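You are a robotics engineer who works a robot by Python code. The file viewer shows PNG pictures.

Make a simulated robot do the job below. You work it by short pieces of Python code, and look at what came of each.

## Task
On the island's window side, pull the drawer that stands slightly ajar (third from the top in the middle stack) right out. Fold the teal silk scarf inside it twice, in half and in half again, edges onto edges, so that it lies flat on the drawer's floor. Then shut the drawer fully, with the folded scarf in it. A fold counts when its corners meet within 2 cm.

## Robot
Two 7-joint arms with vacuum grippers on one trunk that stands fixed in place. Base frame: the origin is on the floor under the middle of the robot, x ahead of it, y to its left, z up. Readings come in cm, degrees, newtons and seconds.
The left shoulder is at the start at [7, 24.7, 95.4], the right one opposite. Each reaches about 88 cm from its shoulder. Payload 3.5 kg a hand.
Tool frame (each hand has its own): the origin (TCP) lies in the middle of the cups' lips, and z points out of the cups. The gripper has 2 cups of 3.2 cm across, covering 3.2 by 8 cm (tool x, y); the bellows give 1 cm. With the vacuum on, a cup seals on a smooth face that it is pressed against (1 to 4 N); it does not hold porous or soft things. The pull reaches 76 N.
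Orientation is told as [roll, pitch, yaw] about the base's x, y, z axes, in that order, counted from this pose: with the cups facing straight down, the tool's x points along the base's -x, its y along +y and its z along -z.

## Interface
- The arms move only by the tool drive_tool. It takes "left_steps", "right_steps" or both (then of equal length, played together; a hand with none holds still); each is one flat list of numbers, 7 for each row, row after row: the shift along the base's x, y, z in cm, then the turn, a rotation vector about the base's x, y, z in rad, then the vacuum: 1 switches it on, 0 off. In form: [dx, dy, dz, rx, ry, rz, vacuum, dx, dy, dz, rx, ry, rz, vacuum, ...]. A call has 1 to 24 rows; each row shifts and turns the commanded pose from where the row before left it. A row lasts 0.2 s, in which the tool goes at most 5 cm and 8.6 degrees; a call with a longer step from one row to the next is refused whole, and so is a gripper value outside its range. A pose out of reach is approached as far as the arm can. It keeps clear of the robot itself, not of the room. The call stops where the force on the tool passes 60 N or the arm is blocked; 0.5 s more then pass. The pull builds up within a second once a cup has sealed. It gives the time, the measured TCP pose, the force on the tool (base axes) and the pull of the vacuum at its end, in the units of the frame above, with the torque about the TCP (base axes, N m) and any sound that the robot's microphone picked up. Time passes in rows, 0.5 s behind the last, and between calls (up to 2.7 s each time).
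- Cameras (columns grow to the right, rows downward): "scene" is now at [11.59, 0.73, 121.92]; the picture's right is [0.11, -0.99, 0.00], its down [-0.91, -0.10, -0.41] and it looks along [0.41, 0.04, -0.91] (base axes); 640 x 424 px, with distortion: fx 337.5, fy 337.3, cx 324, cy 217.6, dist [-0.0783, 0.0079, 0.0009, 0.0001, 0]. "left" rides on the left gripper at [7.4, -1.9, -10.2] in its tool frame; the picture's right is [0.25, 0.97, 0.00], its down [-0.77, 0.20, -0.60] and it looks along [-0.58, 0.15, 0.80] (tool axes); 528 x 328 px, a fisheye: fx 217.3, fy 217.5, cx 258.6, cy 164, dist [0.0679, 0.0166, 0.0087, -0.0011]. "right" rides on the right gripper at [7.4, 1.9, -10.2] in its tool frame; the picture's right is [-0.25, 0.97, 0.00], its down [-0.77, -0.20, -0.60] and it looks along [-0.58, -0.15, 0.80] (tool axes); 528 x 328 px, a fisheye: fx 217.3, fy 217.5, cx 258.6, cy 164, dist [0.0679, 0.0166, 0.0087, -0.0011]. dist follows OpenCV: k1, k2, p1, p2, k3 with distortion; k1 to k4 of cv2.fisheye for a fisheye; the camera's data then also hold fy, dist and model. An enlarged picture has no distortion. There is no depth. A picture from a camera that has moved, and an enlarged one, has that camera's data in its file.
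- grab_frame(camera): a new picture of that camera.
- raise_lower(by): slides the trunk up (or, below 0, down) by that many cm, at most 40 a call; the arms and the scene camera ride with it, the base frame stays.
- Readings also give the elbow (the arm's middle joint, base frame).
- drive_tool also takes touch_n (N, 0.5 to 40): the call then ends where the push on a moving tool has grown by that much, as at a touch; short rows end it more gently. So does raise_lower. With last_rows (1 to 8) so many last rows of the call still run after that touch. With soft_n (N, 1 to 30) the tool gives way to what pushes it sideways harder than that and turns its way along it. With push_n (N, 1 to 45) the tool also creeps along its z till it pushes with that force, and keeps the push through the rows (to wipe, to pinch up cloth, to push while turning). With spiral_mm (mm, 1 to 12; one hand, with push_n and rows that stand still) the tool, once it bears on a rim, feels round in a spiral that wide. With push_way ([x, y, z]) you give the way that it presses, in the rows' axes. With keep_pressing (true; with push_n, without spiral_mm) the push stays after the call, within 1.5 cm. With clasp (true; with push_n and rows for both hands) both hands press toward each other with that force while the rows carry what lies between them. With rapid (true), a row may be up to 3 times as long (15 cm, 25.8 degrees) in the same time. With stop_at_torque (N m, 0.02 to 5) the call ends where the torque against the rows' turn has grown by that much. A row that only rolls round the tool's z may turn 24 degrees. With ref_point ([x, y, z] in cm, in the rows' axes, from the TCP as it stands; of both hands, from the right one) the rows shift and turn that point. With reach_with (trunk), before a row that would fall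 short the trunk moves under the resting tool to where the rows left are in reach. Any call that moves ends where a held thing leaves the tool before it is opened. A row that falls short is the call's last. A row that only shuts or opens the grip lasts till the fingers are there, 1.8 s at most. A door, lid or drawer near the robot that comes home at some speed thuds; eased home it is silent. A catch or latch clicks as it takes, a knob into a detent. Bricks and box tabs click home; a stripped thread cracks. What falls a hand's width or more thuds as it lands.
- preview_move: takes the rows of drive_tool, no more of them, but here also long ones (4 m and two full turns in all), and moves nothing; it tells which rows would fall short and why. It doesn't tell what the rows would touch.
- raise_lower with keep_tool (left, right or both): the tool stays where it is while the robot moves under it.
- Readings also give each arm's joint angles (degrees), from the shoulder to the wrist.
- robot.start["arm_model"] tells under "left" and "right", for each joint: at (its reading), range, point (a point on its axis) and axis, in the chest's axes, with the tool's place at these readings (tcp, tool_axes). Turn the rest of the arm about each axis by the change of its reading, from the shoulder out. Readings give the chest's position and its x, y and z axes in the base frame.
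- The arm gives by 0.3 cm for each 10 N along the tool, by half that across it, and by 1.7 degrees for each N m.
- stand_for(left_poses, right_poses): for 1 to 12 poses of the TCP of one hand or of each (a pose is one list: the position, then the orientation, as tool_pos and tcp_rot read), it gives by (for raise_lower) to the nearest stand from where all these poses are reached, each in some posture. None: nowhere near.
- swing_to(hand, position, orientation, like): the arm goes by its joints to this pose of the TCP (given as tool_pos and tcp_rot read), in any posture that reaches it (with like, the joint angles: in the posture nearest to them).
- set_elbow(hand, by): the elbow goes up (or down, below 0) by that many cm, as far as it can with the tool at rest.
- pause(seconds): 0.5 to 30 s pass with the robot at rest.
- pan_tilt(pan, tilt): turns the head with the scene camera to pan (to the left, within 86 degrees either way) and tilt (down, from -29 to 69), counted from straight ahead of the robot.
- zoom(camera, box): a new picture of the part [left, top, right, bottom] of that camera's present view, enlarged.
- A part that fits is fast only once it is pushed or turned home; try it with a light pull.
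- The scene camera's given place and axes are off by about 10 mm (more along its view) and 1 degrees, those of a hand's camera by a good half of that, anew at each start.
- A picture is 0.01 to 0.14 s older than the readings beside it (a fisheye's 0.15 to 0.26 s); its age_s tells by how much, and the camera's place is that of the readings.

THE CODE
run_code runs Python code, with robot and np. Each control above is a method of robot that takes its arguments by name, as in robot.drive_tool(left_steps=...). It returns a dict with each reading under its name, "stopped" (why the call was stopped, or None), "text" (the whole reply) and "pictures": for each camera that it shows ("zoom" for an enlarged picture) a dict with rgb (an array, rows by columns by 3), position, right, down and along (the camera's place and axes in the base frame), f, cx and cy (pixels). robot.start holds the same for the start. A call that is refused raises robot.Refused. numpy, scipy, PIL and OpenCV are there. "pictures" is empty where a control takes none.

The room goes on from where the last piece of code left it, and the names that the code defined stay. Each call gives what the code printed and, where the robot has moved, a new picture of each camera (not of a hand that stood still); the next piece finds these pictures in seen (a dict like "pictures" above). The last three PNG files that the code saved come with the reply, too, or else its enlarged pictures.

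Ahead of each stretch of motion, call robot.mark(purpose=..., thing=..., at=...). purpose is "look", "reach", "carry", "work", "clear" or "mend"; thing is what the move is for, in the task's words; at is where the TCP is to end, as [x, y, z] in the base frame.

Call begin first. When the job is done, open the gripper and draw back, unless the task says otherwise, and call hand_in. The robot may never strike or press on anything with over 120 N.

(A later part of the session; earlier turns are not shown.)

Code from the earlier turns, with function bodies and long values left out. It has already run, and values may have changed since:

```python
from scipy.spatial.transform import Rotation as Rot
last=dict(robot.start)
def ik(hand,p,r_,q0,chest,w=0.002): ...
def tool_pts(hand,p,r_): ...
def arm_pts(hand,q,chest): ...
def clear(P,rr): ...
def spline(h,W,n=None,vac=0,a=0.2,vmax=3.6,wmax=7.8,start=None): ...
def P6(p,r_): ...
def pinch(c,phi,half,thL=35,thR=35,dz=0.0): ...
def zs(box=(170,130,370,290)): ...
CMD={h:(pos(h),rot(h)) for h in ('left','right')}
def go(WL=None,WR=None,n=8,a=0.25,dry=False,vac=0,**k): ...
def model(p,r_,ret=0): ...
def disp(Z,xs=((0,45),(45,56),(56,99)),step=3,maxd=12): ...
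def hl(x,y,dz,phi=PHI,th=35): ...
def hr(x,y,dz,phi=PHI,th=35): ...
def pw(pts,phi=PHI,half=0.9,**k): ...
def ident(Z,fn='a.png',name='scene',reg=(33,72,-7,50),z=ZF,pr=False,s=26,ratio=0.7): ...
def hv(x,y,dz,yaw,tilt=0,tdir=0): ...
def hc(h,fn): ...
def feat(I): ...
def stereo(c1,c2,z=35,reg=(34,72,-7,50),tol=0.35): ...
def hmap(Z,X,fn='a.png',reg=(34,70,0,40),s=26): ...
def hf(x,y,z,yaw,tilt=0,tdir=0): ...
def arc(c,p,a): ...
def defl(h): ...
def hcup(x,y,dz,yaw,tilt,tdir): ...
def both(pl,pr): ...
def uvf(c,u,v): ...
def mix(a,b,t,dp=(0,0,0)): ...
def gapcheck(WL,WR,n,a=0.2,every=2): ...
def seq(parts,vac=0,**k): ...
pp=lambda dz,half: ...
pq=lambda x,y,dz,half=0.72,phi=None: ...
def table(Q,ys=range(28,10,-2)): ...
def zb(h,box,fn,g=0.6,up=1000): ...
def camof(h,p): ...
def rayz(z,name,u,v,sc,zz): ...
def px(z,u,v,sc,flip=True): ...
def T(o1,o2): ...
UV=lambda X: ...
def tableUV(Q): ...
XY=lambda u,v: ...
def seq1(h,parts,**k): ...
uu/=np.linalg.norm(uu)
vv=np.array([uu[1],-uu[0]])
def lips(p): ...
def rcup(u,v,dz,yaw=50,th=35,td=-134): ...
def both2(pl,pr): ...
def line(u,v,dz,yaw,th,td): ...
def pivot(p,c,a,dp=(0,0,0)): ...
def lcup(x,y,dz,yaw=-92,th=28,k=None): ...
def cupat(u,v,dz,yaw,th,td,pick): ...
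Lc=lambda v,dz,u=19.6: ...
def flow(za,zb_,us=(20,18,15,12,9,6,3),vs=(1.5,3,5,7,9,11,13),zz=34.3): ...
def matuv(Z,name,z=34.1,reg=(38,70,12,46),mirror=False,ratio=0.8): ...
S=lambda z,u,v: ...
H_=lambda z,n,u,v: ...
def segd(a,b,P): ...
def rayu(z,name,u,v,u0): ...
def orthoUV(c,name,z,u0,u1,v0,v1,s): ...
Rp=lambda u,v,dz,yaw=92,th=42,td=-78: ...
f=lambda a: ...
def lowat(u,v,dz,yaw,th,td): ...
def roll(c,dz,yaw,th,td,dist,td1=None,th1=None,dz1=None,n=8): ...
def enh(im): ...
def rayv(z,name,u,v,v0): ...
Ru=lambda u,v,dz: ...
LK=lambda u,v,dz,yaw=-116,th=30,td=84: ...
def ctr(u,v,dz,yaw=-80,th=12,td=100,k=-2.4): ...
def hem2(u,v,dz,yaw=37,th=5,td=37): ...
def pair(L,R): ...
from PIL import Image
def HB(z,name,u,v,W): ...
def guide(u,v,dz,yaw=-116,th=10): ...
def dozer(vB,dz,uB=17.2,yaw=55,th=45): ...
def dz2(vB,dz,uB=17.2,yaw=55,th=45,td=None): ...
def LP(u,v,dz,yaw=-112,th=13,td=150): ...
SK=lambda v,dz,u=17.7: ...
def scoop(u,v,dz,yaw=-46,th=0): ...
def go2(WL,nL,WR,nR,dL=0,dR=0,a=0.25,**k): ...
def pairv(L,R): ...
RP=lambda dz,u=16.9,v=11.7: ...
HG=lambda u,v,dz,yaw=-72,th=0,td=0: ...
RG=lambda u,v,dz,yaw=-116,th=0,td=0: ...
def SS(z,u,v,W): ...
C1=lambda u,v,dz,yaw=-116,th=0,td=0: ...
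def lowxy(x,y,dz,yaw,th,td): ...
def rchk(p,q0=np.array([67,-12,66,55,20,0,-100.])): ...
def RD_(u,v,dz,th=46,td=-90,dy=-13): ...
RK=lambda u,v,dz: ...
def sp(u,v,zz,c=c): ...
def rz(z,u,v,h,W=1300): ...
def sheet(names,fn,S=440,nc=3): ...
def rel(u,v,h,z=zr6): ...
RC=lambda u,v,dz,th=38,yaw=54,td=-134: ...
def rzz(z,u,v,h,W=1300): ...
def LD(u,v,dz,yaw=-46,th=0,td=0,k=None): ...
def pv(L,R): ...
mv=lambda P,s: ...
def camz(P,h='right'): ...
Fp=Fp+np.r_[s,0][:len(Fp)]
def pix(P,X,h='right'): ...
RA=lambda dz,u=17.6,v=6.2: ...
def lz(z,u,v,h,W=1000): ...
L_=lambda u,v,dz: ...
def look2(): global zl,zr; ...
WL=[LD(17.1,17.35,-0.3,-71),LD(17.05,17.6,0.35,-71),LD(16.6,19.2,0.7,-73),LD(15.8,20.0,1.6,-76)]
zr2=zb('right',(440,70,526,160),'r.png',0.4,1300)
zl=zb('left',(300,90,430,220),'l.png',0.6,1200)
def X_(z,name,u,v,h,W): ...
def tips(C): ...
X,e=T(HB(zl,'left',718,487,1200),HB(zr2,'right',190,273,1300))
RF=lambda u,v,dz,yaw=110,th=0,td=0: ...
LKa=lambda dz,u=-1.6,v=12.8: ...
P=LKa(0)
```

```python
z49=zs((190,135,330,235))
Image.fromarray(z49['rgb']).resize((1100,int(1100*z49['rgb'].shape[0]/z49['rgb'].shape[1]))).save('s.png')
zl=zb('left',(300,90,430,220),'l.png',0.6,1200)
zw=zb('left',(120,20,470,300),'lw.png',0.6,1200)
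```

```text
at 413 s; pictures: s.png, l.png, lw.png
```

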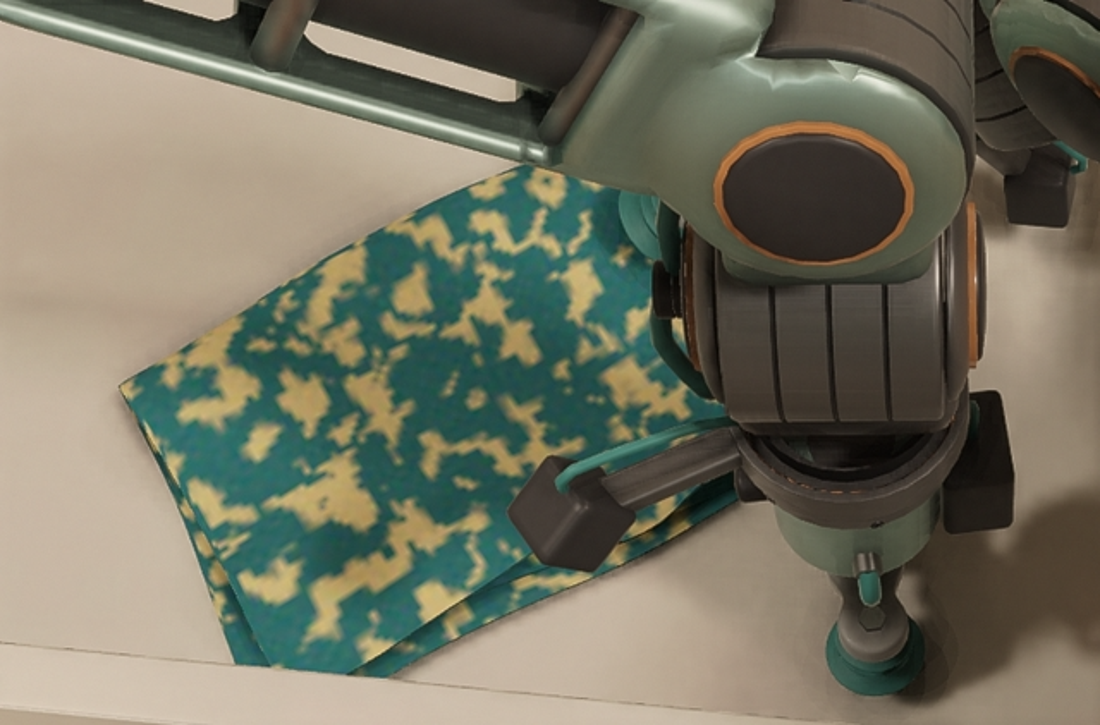

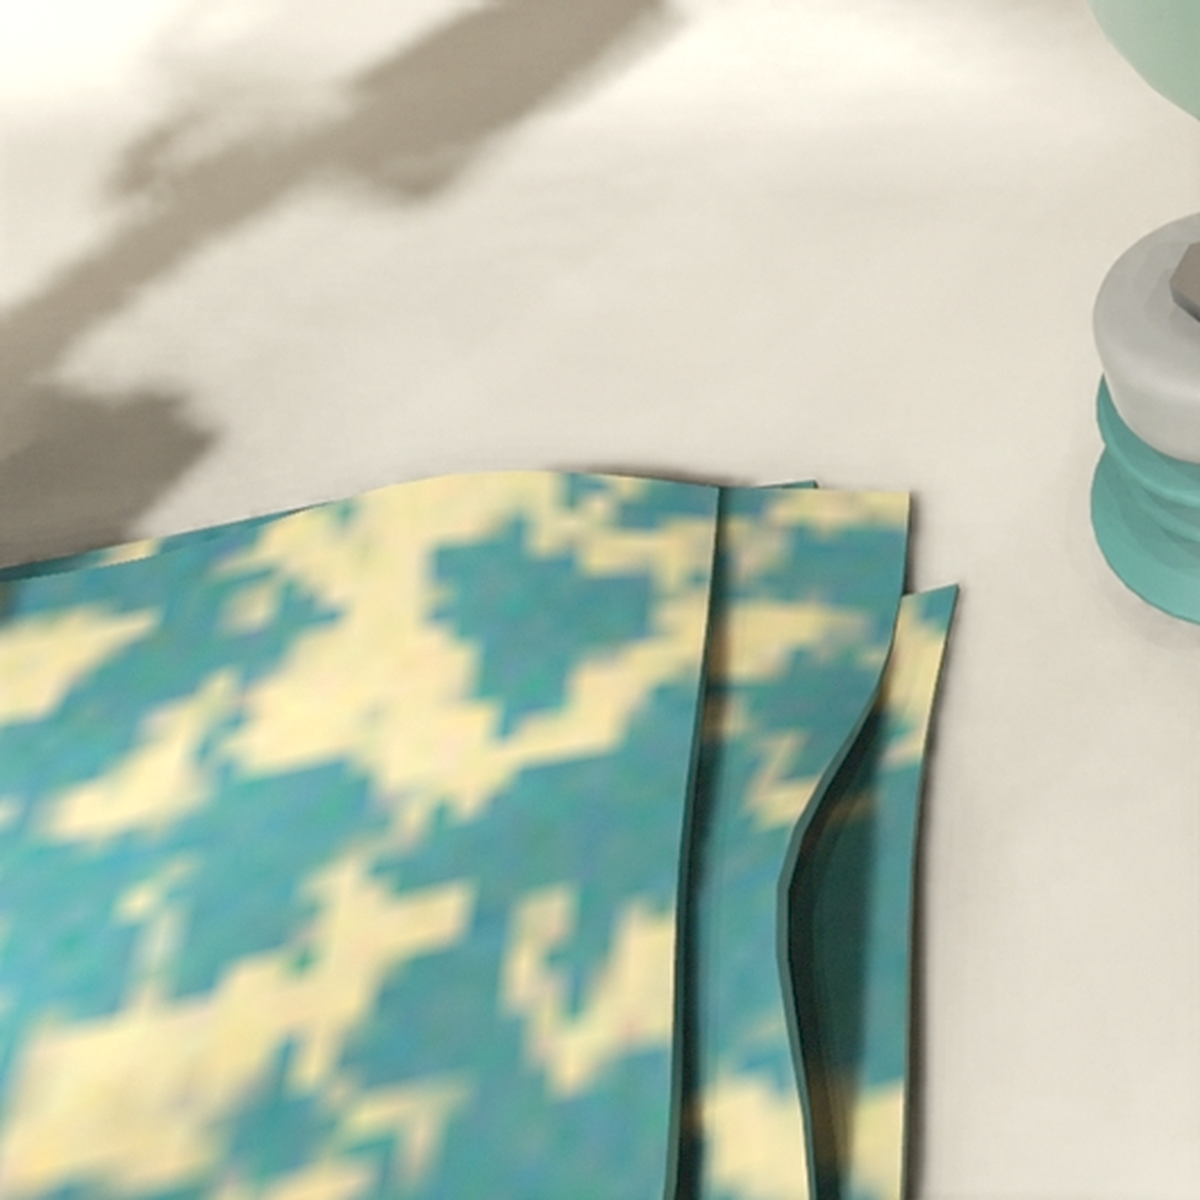

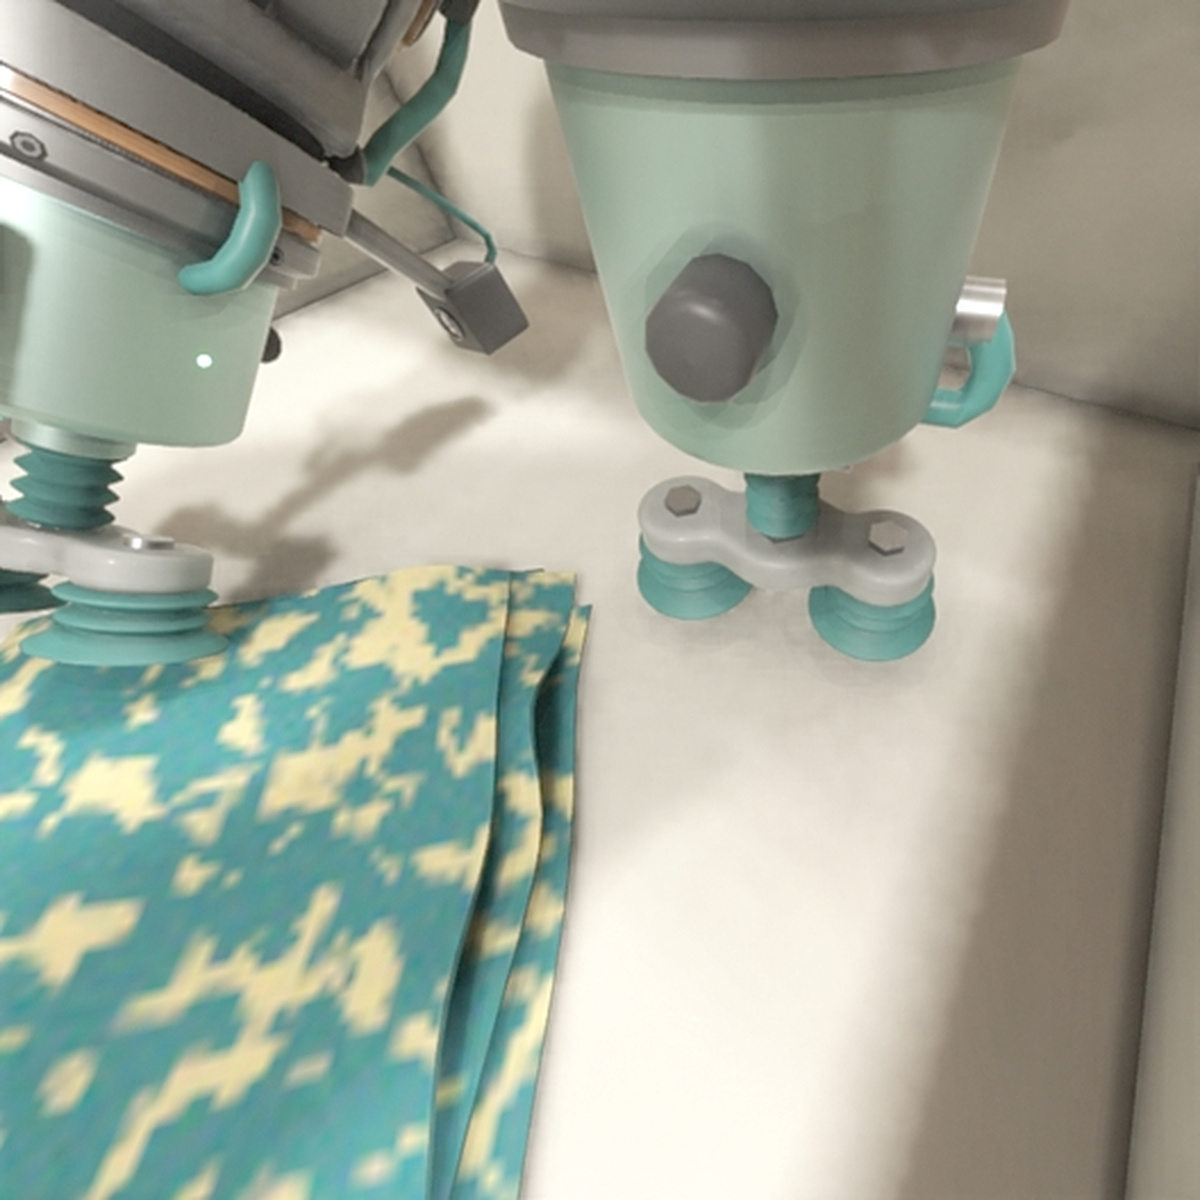

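```python
gapcheck([CMD['left']],[RA(2.0)],5,every=5)
robot.mark(purpose='clear',thing='teal silk scarf',at=list(RA(2.0)[0]))
r=go(None,[RA(2.0)],n=5)
zl=zb('left',(300,90,430,220),'l.png',0.6,1200)
zr=zb('right',(200,20,420,200),'r.png',0.6,1300)
```

```text
5 [44.2  8.2 35. ] [60.1 18.4 37.2] gap 4.1 (3.7, 'front', 9) (3.9, 'cab', 17) err 0.0 0.0
every row is in reach
t 414.8 stopped None chest [0.01, -0.11, 80.27] []
  right [60.0, 18.4, 37.23] [-22.0, -42.8, 112.7] F [-0.5, -0.1, -0.9] T [-0.03, 0.0, 0.01] pull 0.0 q [72.9, -8.7, 59.7, 44.9, 12.0, -20.3, -122.7] el [40.05, -16.62, 68.6]
at 415 s; pictures: scene, right, l.png, r.png
```

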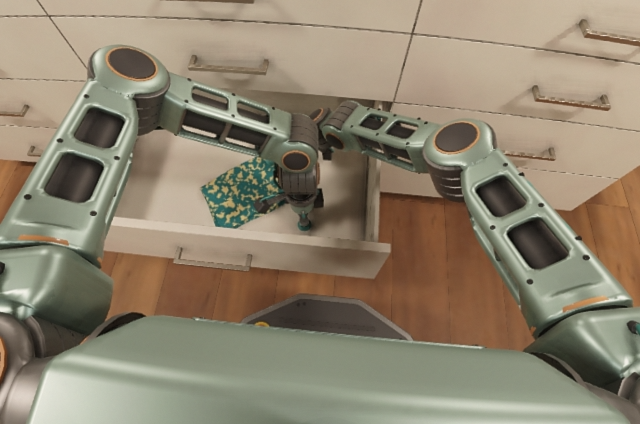

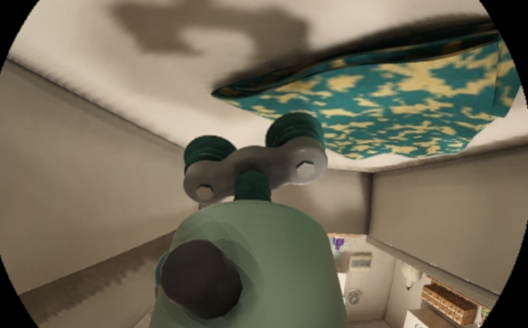

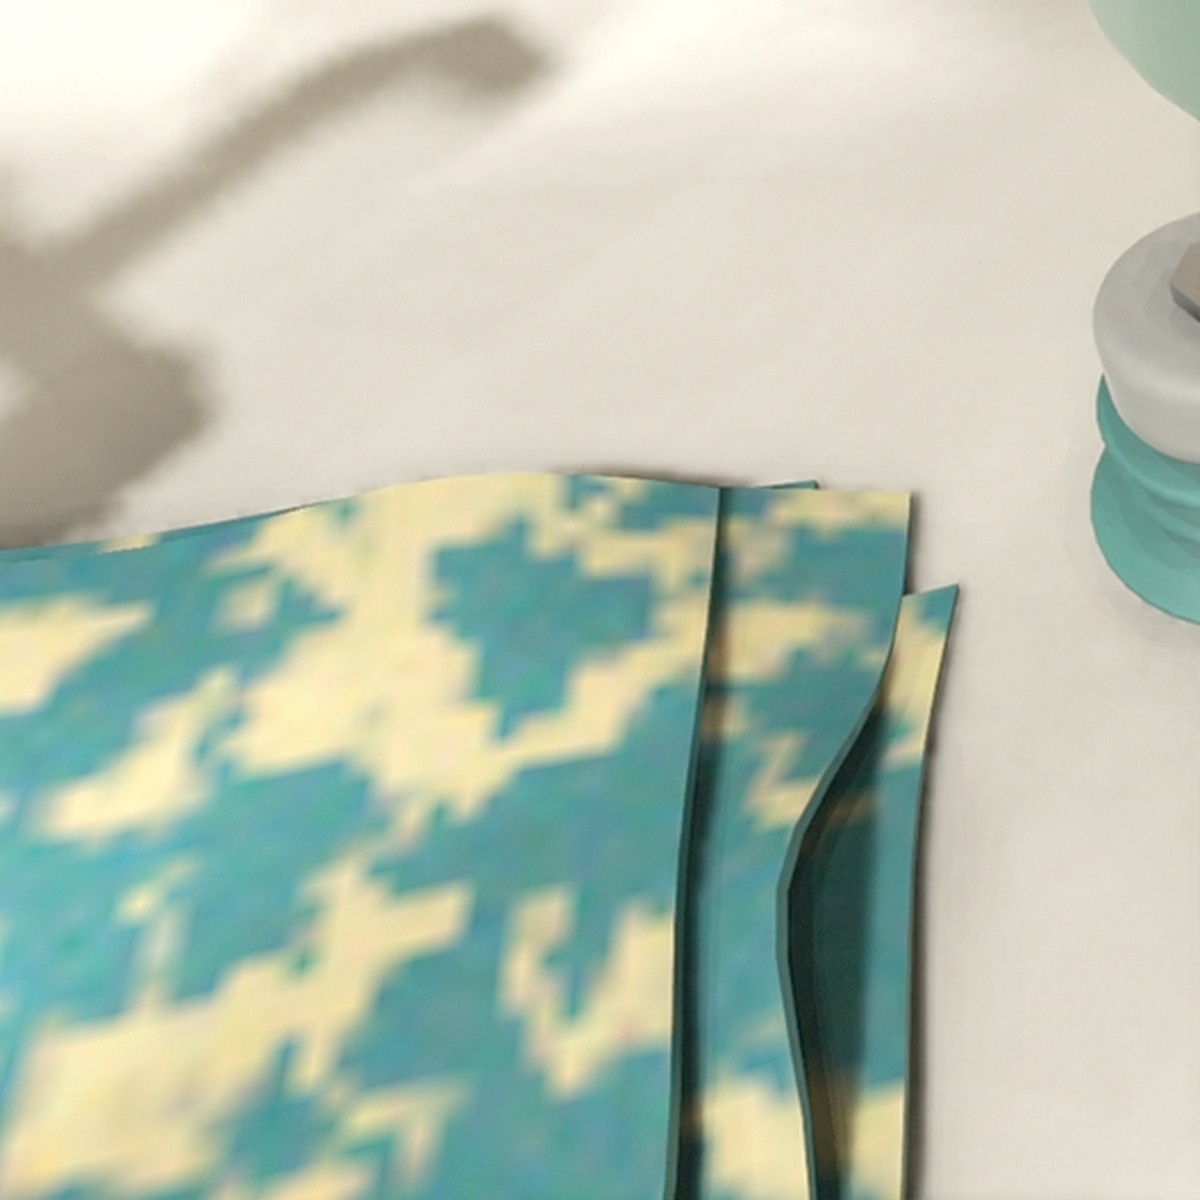

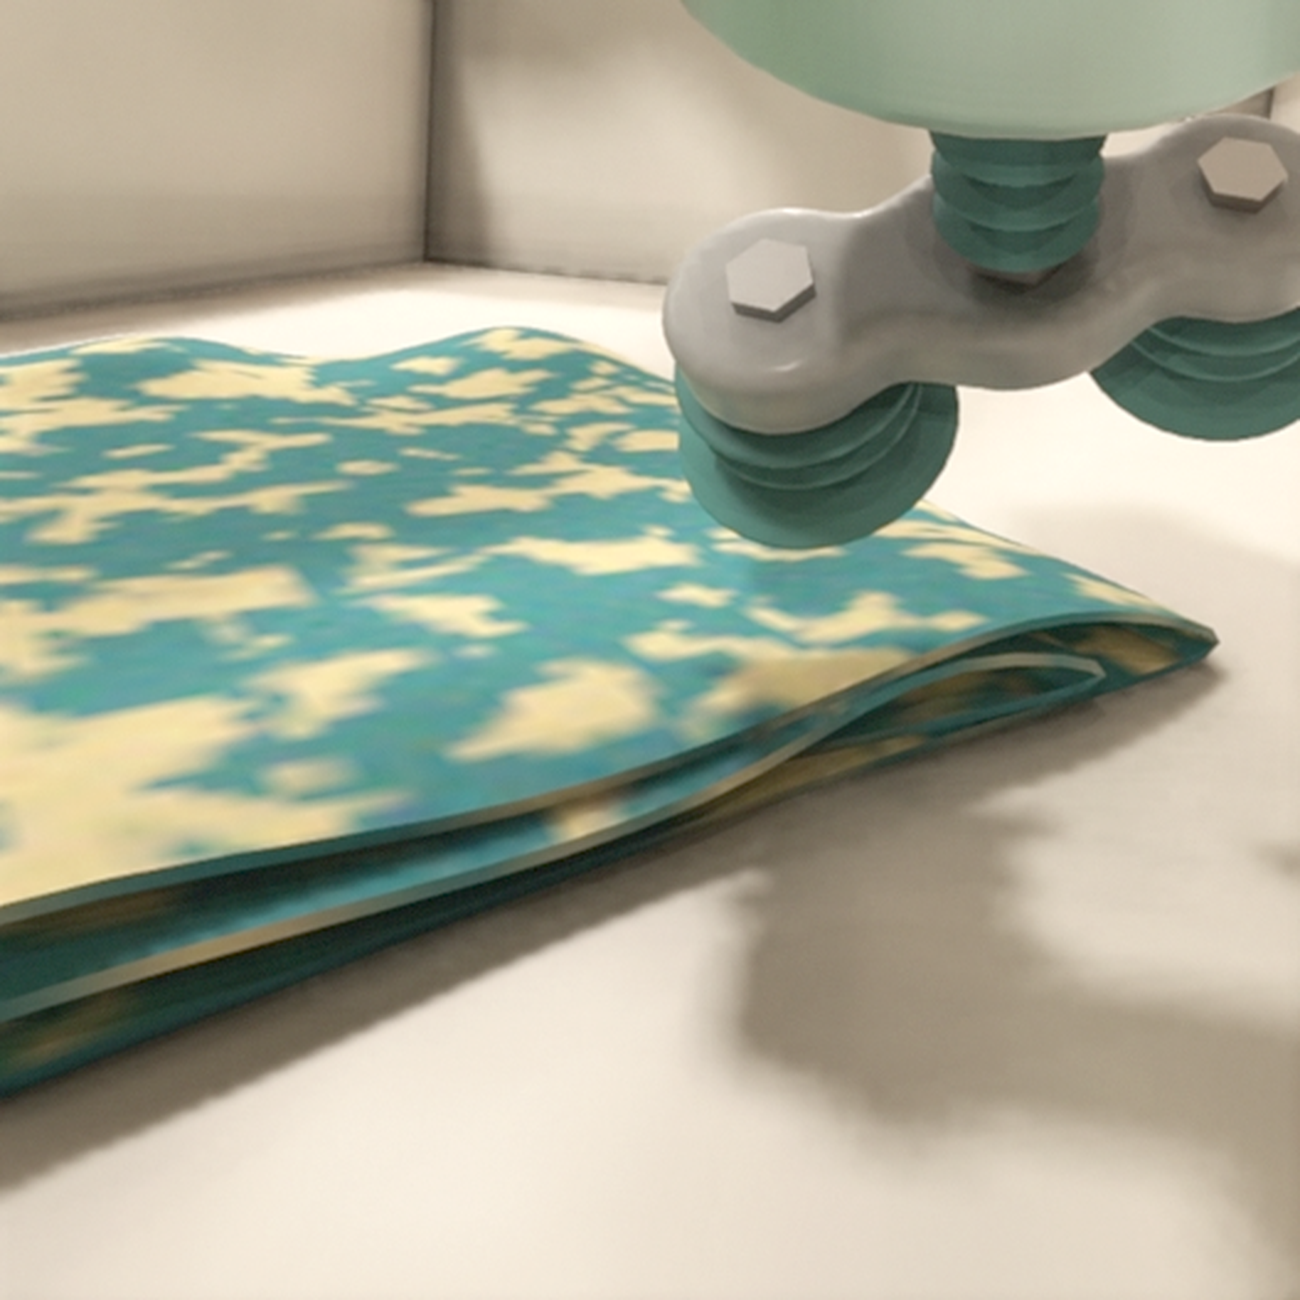

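```python
zr2=zb('right',(360,0,528,150),'r.png',0.55,1300)
zr3=zb('right',(200,50,330,130),'r2.png',0.55,1300)
zl2=zb('left',(250,60,420,230),'l2.png',0.6,1200)
for nm,R in (('RC',RC(14.2,16.2,-0.45)),('RC2',RC(16.2,16.5,-0.45)),('RF100',RF(14.3,17.3,-0.6,100)),('RF110',RF(14.3,17.3,-0.6,110,10,-90)),('RF46',RF(14.3,17.3,-0.6,46,0,-90))):
    print(nm,R[0].round(1),end=' '); pair(LKa(-0.5),R); print('   camz %.1f'%camz(R))
```

```text
RC [50.9 12.  34.1] gap 9.5 (0, 0) L (2.9, 'front', 17) [  89.   35.   45.  107.   46.   13. -136.] 0.0 R (3.5, 'wallR', 13) [ 68.   5.  70.  84.  26.  35. -84.] 0.0
   camz 4.5
RC2 [52.  10.4 34.1] gap 11.4 (0, 0) L (2.9, 'front', 17) [  89.   35.   45.  107.   46.   13. -136.] 0.0 R (2.3, 'wallR', 13) [ 69.   7.  69.  84.  25.  33. -85.] 0.0
   camz 4.5
RF100 [45.  11.3 32.8] gap 3.9 (11, 11) L (2.9, 'front', 17) [  89.   35.   45.  107.   46.   13. -136.] 0.0 R (6.0, 'front', 16) [ 83. -22.  49.  64.  52.  -9. -98.] 0.0
   camz 10.5
RF110 [45.1 10.9 33.2] gap 5.4 (11, 11) L (2.9, 'front', 17) [  89.   35.   45.  107.   46.   13. -136.] 0.0 R (5.6, 'wallR', 9) [  85.  -14.   50.   75.   41.   -4. -107.] 0.0
   camz 9.3
RF46 [45.7 13.4 32.8] gap 3.5 (30, 30) L (2.9, 'front', 17) [  89.   35.   45.  107.   46.   13. -136.] 0.0 R (2.1, 'front', 9) [ 75. -22.  63.  52.  64.  -1. -58.] 0.0
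   camz 10.5
at 415 s; pictures: r.png, r2.png, l2.png
```

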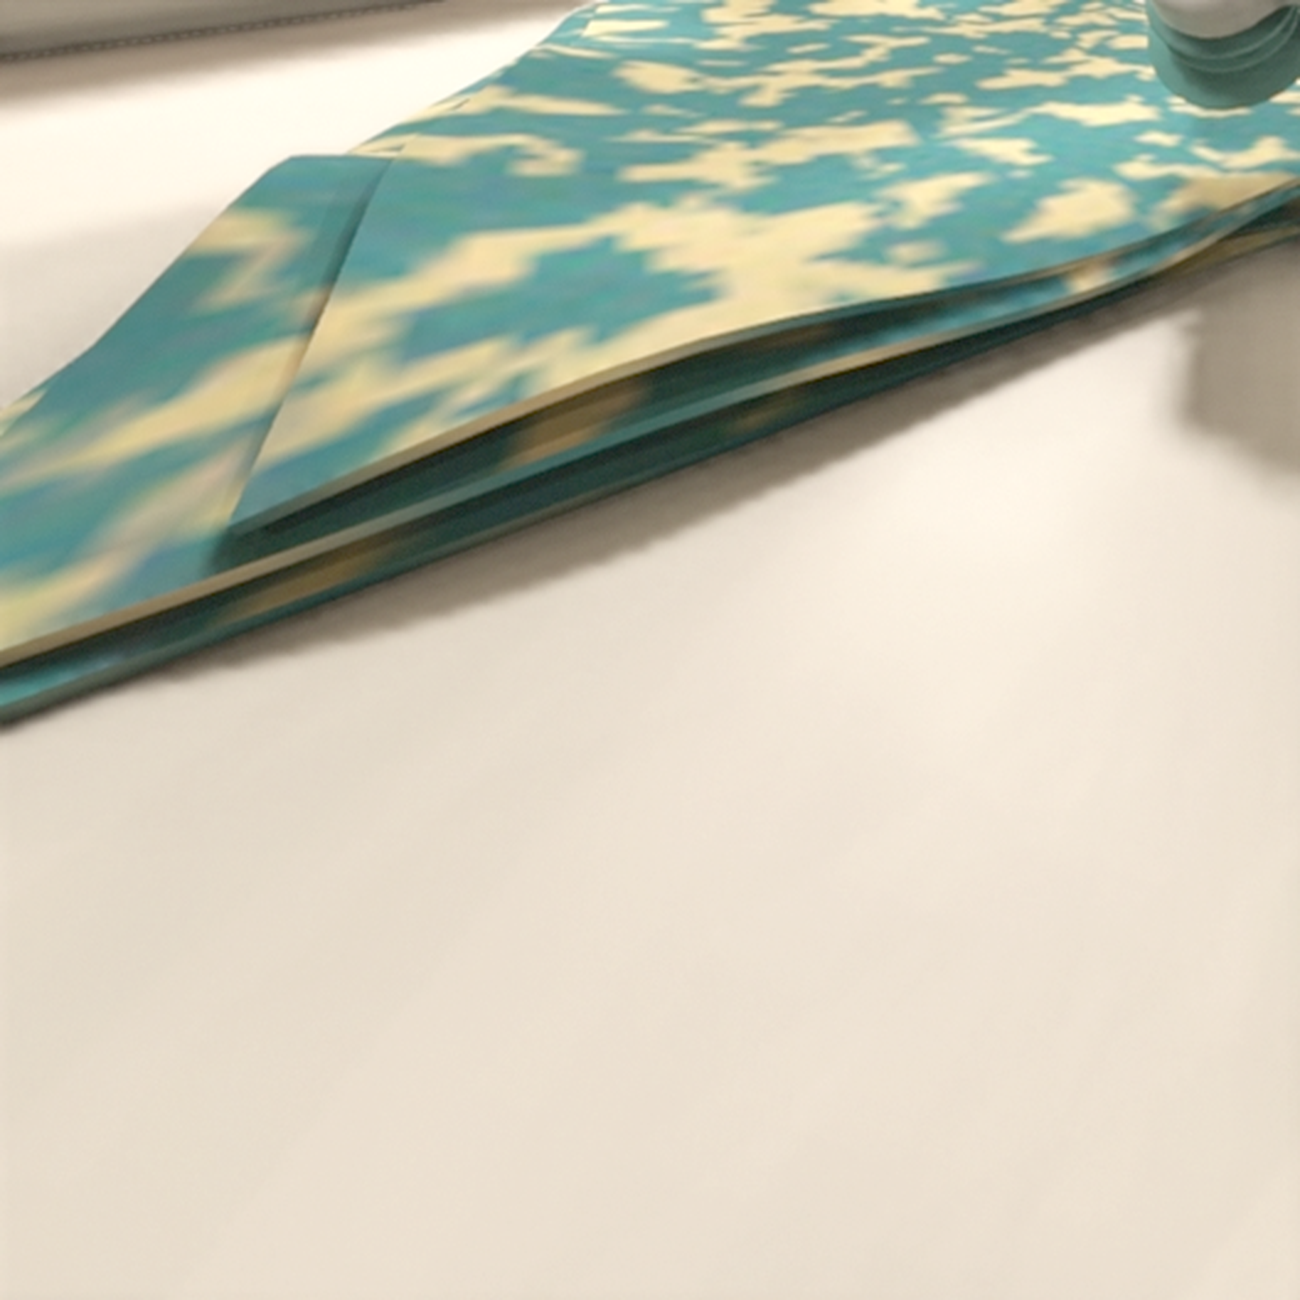

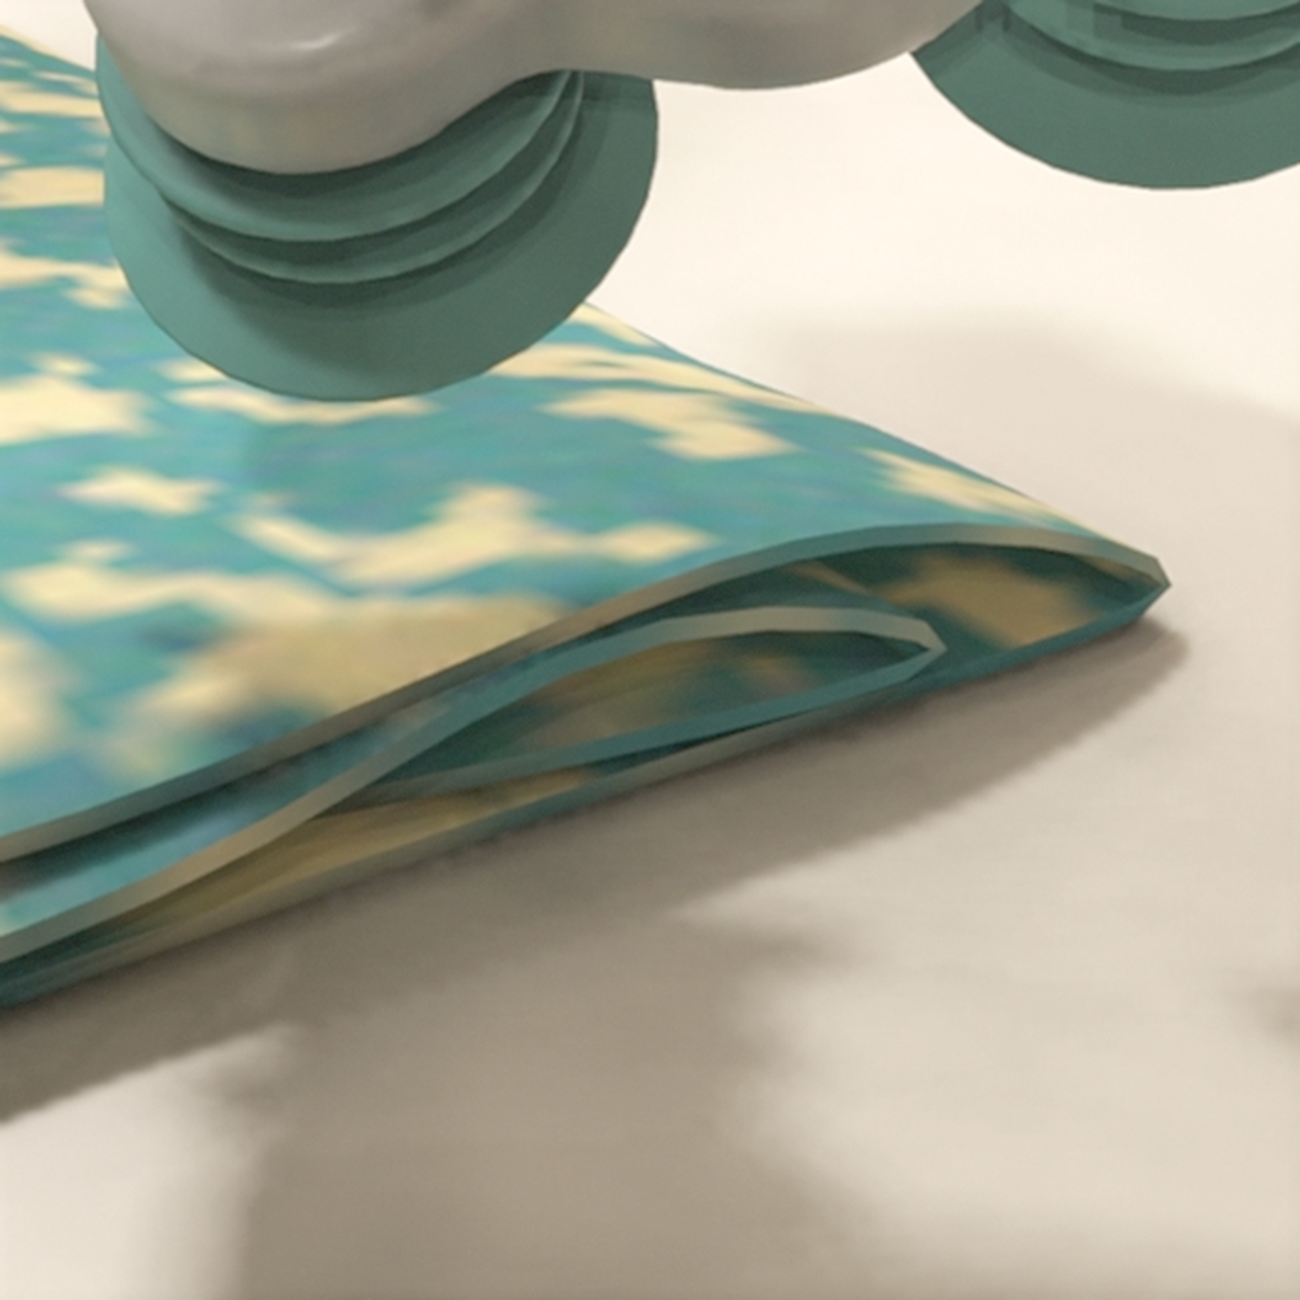

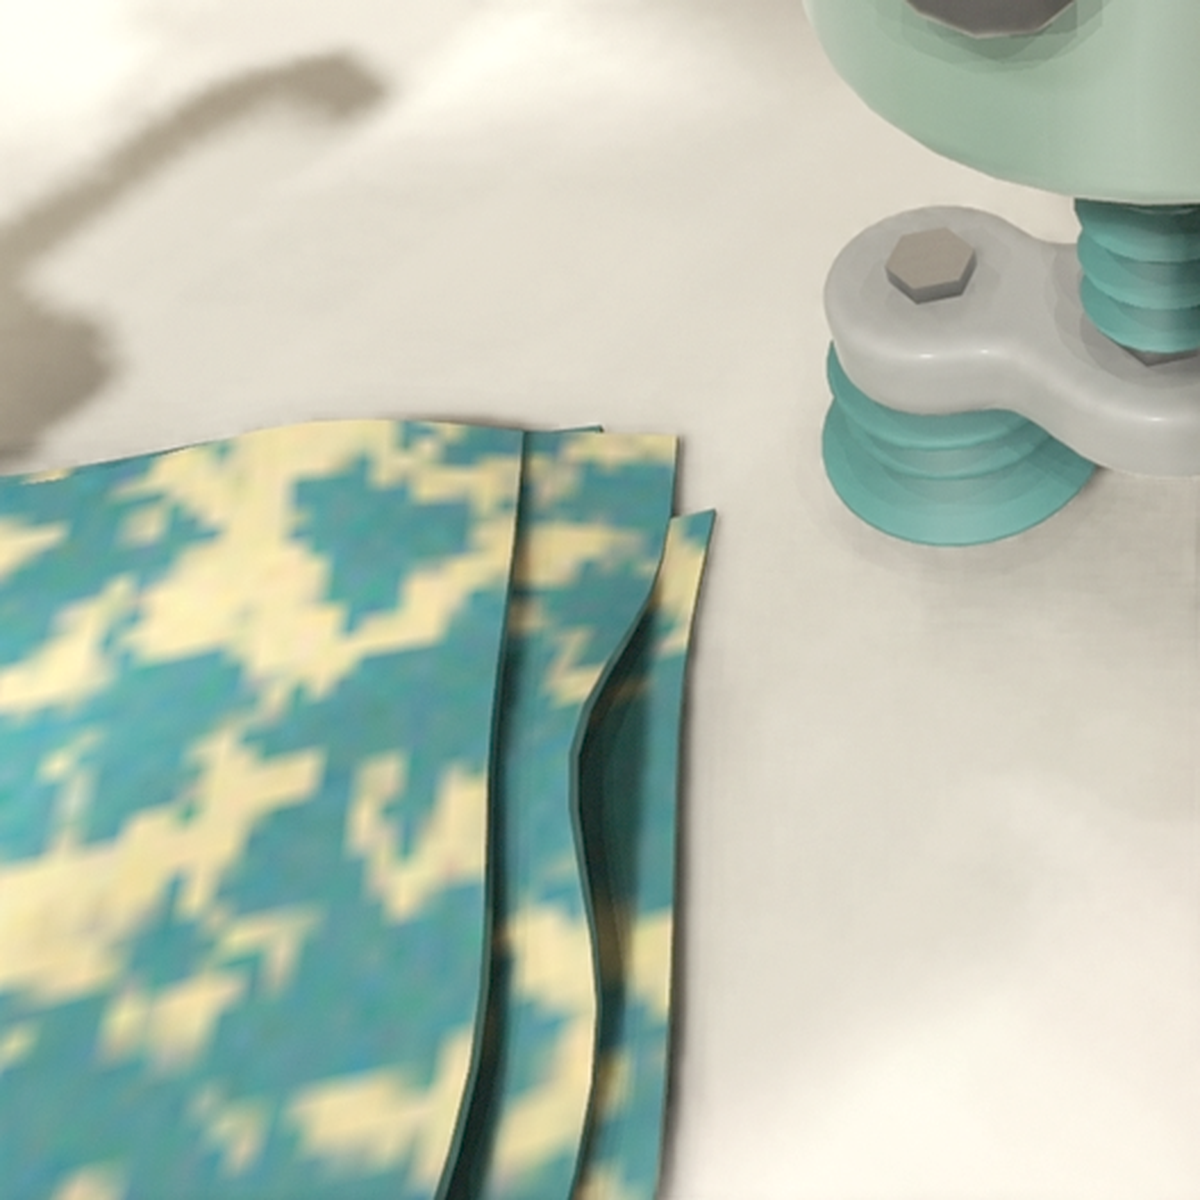

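```python
print('cam uv',UV(hc('left')[0]) if False else np.round([(zl['position'][:2]-Fp[:2])@uu,(zl['position'][:2]-Fp[:2])@vv,zl['position'][2]-33.3],1))
print('BL',[lz(zl,x,y,0.15,1200) for x,y in ((958,585),(935,720),(915,860),(908,1020),(905,1195))])
for h in (0.4,0.9,1.4):
    print('BR',h,[lz(zl,x,y,h,1200) for x,y in ((910,492),(902,600),(880,700),(800,830),(787,900),(790,1020),(812,1195))])
def prev(h,W):
    rows=[];p,r_=CMD[h]
    for P in W:
        rows+=list(P[0]-p)+list((P[1]*r_.inv()).as_rotvec())+[0]; p,r_=P
    return robot.preview_move(**{h+'_steps':rows})['text']
for yaw in (0,20,80,95,110,125):
    R=RF(14.0,17.4,-0.6,yaw); print(yaw,R[0].round(1),end=' '); pair(LKa(-0.5),R)
```

```text
cam uv [ 7.3 20.2 11.7]
BL [[16.68, 16.91], [15.18, 16.62], [13.79, 16.38], [12.36, 16.27], [10.98, 16.2]]
BR 0.4 [[17.79, 16.56], [16.45, 16.43], [15.37, 16.2], [14.21, 15.49], [13.57, 15.39], [12.5, 15.42], [11.08, 15.6]]
BR 0.9 [[17.35, 16.69], [16.06, 16.58], [15.02, 16.35], [13.91, 15.67], [13.3, 15.58], [12.27, 15.61], [10.91, 15.78]]
BR 1.4 [[16.91, 16.83], [15.68, 16.72], [14.68, 16.51], [13.61, 15.86], [13.03, 15.76], [12.05, 15.8], [10.74, 15.96]]
0 [47.1  9.5 32.8] gap 6.7 (11, 9) L (2.9, 'front', 17) [  89.   35.   45.  107.   46.   13. -136.] 0.0 R (2.6, 'front', 9) [ 72. -14.  72.  57.  69.   7. -18.] 0.0
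20 [47.9  9.6 32.8] gap 7.8 (30, 30) L (2.9, 'front', 17) [  89.   35.   45.  107.   46.   13. -136.] 0.0 R (3.2, 'front', 9) [ 74. -16.  68.  55.  67.   3. -37.] 0.0
80 [44.8 12.3 32.8] gap 3.6 (11, 11) L (2.9, 'front', 17) [  89.   35.   45.  107.   46.   13. -136.] 0.0 R (4.8, 'front', 9) [ 80. -22.  54.  61.  57.  -6. -83.] 0.0
95 [44.7 11.7 32.8] gap 3.5 (11, 11) L (2.9, 'front', 17) [  89.   35.   45.  107.   46.   13. -136.] 0.0 R (5.7, 'front', 16) [ 82. -22.  51.  64.  54.  -8. -94.] 0.0
110 [44.9 11.1 32.8] gap 3.9 (11, 11) L (2.9, 'front', 17) [  89.   35.   45.  107.   46.   13. -136.] 0.0 R (5.8, 'front', 16) [  84.  -22.   47.   66.   50.  -10. -106.] 0.0
125 [45.1 10.5 32.8] gap 4.6 (11, 11) L (2.9, 'front', 17) [  89.   35.   45.  107.   46.   13. -136.] 0.0 R (6.0, 'front', 16) [  87.  -23.   43.   68.   45.  -13. -118.] 0.0
at 415 s; pictures: none, as the robot has not moved
```

```python
WL=[LD(9.0,18.5,4.0,-92), C1(0.5,13.2,3.6,-112), LKa(2.0)]
for yaw in (110,120):
    WR=[RF(18.5,13.0,4.5,108,26,-97), RF(15.0,17.5,3.0,yaw,6,-95), RF(13.2,17.5,1.6,yaw)]
    n=16
    rl=list(spline('left',WL,n=12,a=0.25,vac=0,start=CMD['left']))+[0.0]*7*4
    rr=[0.0]*7*3+list(spline('right',WR,n=13,a=0.25,vac=0,start=CMD['right']))
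    print(robot.preview_move(left_steps=rl,right_steps=rr)['text'])
    print(prev('right',WR+[RF(13.2,17.3,-0.6,yaw),RF(15.2,16.9,-0.6,yaw)]))
```

```text
every row is in reach
right hand would fall short: row 1, 2, 3, 4, 5 (row 1: the arm would meet the other arm; short by 1.0 cm and 2.0 degrees; no clear posture reaches the last pose from here; with reach_with the robot looks for a place from which the rows are in reach)
every row is in reach
right hand would fall short: row 1, 2, 3, 4, 5 (row 1: the arm would meet the other arm; short by 1.0 cm and 2.0 degrees; no clear posture reaches the last pose from here; with reach_with the robot looks for a place from which the rows are in reach)
at 415 s; pictures: scene
```

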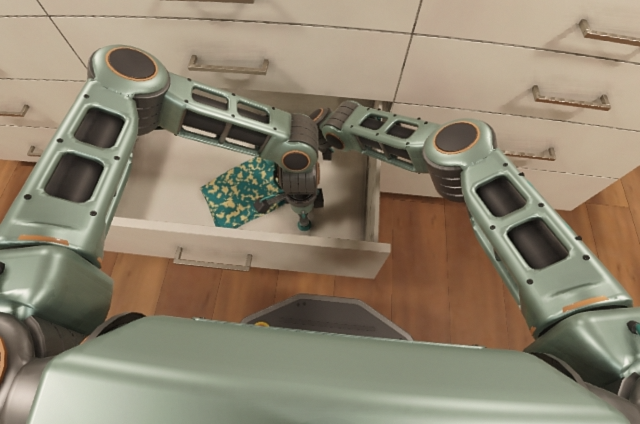

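```python
def gap2(WL,nL,WR,nR,dL=0,dR=0,a=0.25,every=2):
    n=max(nL+dL,nR+dR); Z=lambda m:[0.0]*7*m
    rl=np.reshape(Z(dL)+list(spline('left',WL,n=nL,a=a,vac=0,start=CMD['left']))+Z(n-nL-dL),(-1,7))
    rr=np.reshape(Z(dR)+list(spline('right',WR,n=nR,a=a,vac=0,start=CMD['right']))+Z(n-nR-dR),(-1,7))
    st={h:[CMD[h][0].copy(),CMD[h][1],np.array(last[h+'_joint angles'])] for h in ('left','right')}; ch=np.array(last['chest position'])
    for i in range(n):
        o={}
        for h,rw in (('left',rl),('right',rr)):
            s=st[h]; s[0]=s[0]+rw[i,:3]; s[1]=Rot.from_rotvec(rw[i,3:6])*s[1]; s[2],e=ik(h,s[0],s[1],s[2],ch)
            A,a_=tool_pts(h,s[0],s[1]); B,b=arm_pts(h,s[2],ch); o[h]=(np.vstack([A,B]),np.r_[a_,b],min(clear(A,a_),clear(B,b)),e,min(l[2] for l in lips((s[0],s[1])))-33.3)
        if i%every==every-1 or i==n-1:
            D=np.linalg.norm(o['left'][0][:,None]-o['right'][0][None],axis=2)-o['left'][1][:,None]-o['right'][1][None]
            print(i+1,st['left'][0].round(1),st['right'][0].round(1),'gap %.1f'%D.min(),o['left'][2],o['right'][2],'lip %.1f %.1f'%(o['left'][4],o['right'][4]),'err %.1f %.1f'%(o['left'][3],o['right'][3]))
    print(robot.preview_move(left_steps=list(rl.ravel()),right_steps=list(rr.ravel()))['text'])
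WL=[LD(10.0,17.5,3.6,-92), C1(0.5,13.0,3.2,-112), LKa(1.6), LKa(-0.5)]
WR=[RF(18.5,13.0,4.0,108,26,-97), RF(15.0,17.5,2.8,116,6,-95), RF(13.2,17.6,1.7,118)]
gap2(WL,14,WR,13,0,4)
```

```text
2 [43.6  9.2 35.5] [60.1 18.4 37.2] gap 5.2 (3.5, 'front', 9) (3.9, 'cab', 17) lip 2.2 2.1 err 0.0 0.0
4 [42.3 12.2 36.6] [60.1 18.4 37.2] gap 8.3 (3.1, 'front', 9) (3.9, 'cab', 17) lip 3.3 2.1 err 0.0 0.0
6 [41.9 16.  37. ] [58.8 17.  37.6] gap 9.3 (3.5, 'front', 12) (5.0, 'cab', 17) lip 3.7 2.6 err 0.0 0.0
8 [42.7 20.3 36.9] [55.2 13.6 38.3] gap 7.9 (4.4, 'front', 12) (5.1, 'wallR', 9) lip 3.6 3.5 err 0.0 0.0
10 [43.1 23.9 36.6] [51.6 11.2 38.5] gap 8.7 (5.0, 'front', 12) (3.5, 'wallR', 9) lip 3.3 4.1 err 0.0 0.0
12 [41.8 25.3 34.2] [48.5 10.4 38. ] gap 9.0 (3.1, 'front', 17) (4.0, 'wallR', 9) lip 0.9 3.9 err 0.0 0.0
14 [41.8 25.3 32.9] [45.9 10.1 36.7] gap 6.9 (2.9, 'front', 17) (5.4, 'wallR', 9) lip -0.4 3.0 err 0.0 0.0
16 [41.8 25.3 32.9] [44.5 11.  35.3] gap 4.3 (2.9, 'front', 17) (5.9, 'front', 17) lip -0.4 2.0 err 0.0 0.0
17 [41.8 25.3 32.9] [44.3 11.2 35.1] gap 3.9 (2.9, 'front', 17) (5.7, 'front', 17) lip -0.4 1.8 err 0.0 0.0
every row is in reach
at 415 s; pictures: scene
```

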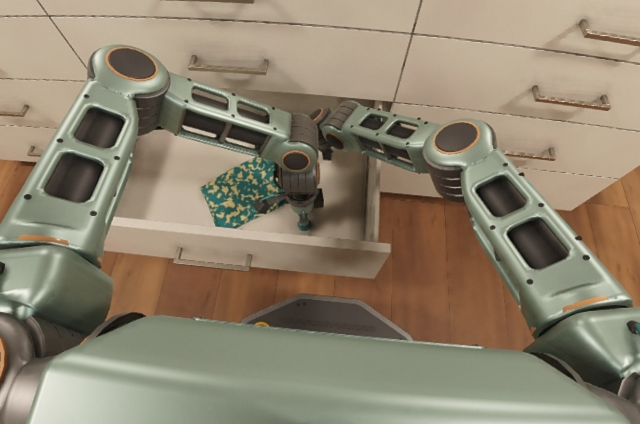

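```python
WL=[LD(10.0,17.5,3.6,-92), C1(0.5,13.0,3.2,-112), LKa(1.7)]
robot.mark(purpose='reach',thing='teal silk scarf',at=list(WR[-1][0]))
r=go2(WL,14,WR,13,0,4)
zr=zb('right',(170,60,370,220),'r.png',0.6,1300)
zl=zb('left',(230,60,430,240),'l.png',0.6,1200)
z50=zs((190,135,330,235)); Image.fromarray(z50['rgb']).resize((1100,int(1100*z50['rgb'].shape[0]/z50['rgb'].shape[1]))).save('s.png')
```

```text
t 418.4 stopped None chest [0.02, -0.1, 80.31] []
  left [41.61, 25.26, 34.83] [0.2, 0.0, -113.8] F [0.1, 0.1, 0.2] T [0.0, 0.02, 0.01] pull 0.1 q [90.5, 36.9, 47.2, 110.7, 49.1, 13.6, -135.1] el [37.08, 44.29, 78.49]
  right [44.21, 11.03, 35.07] [-0.3, -0.3, 118.0] F [-0.1, -0.6, 0.2] T [-0.01, 0.01, -0.01] pull 0.0 q [86.9, -20.0, 51.2, 71.3, 52.6, -8.3, -112.8] el [39.56, -10.24, 76.32]
at 418 s; pictures: scene, right, left, r.png, l.png, s.png
```

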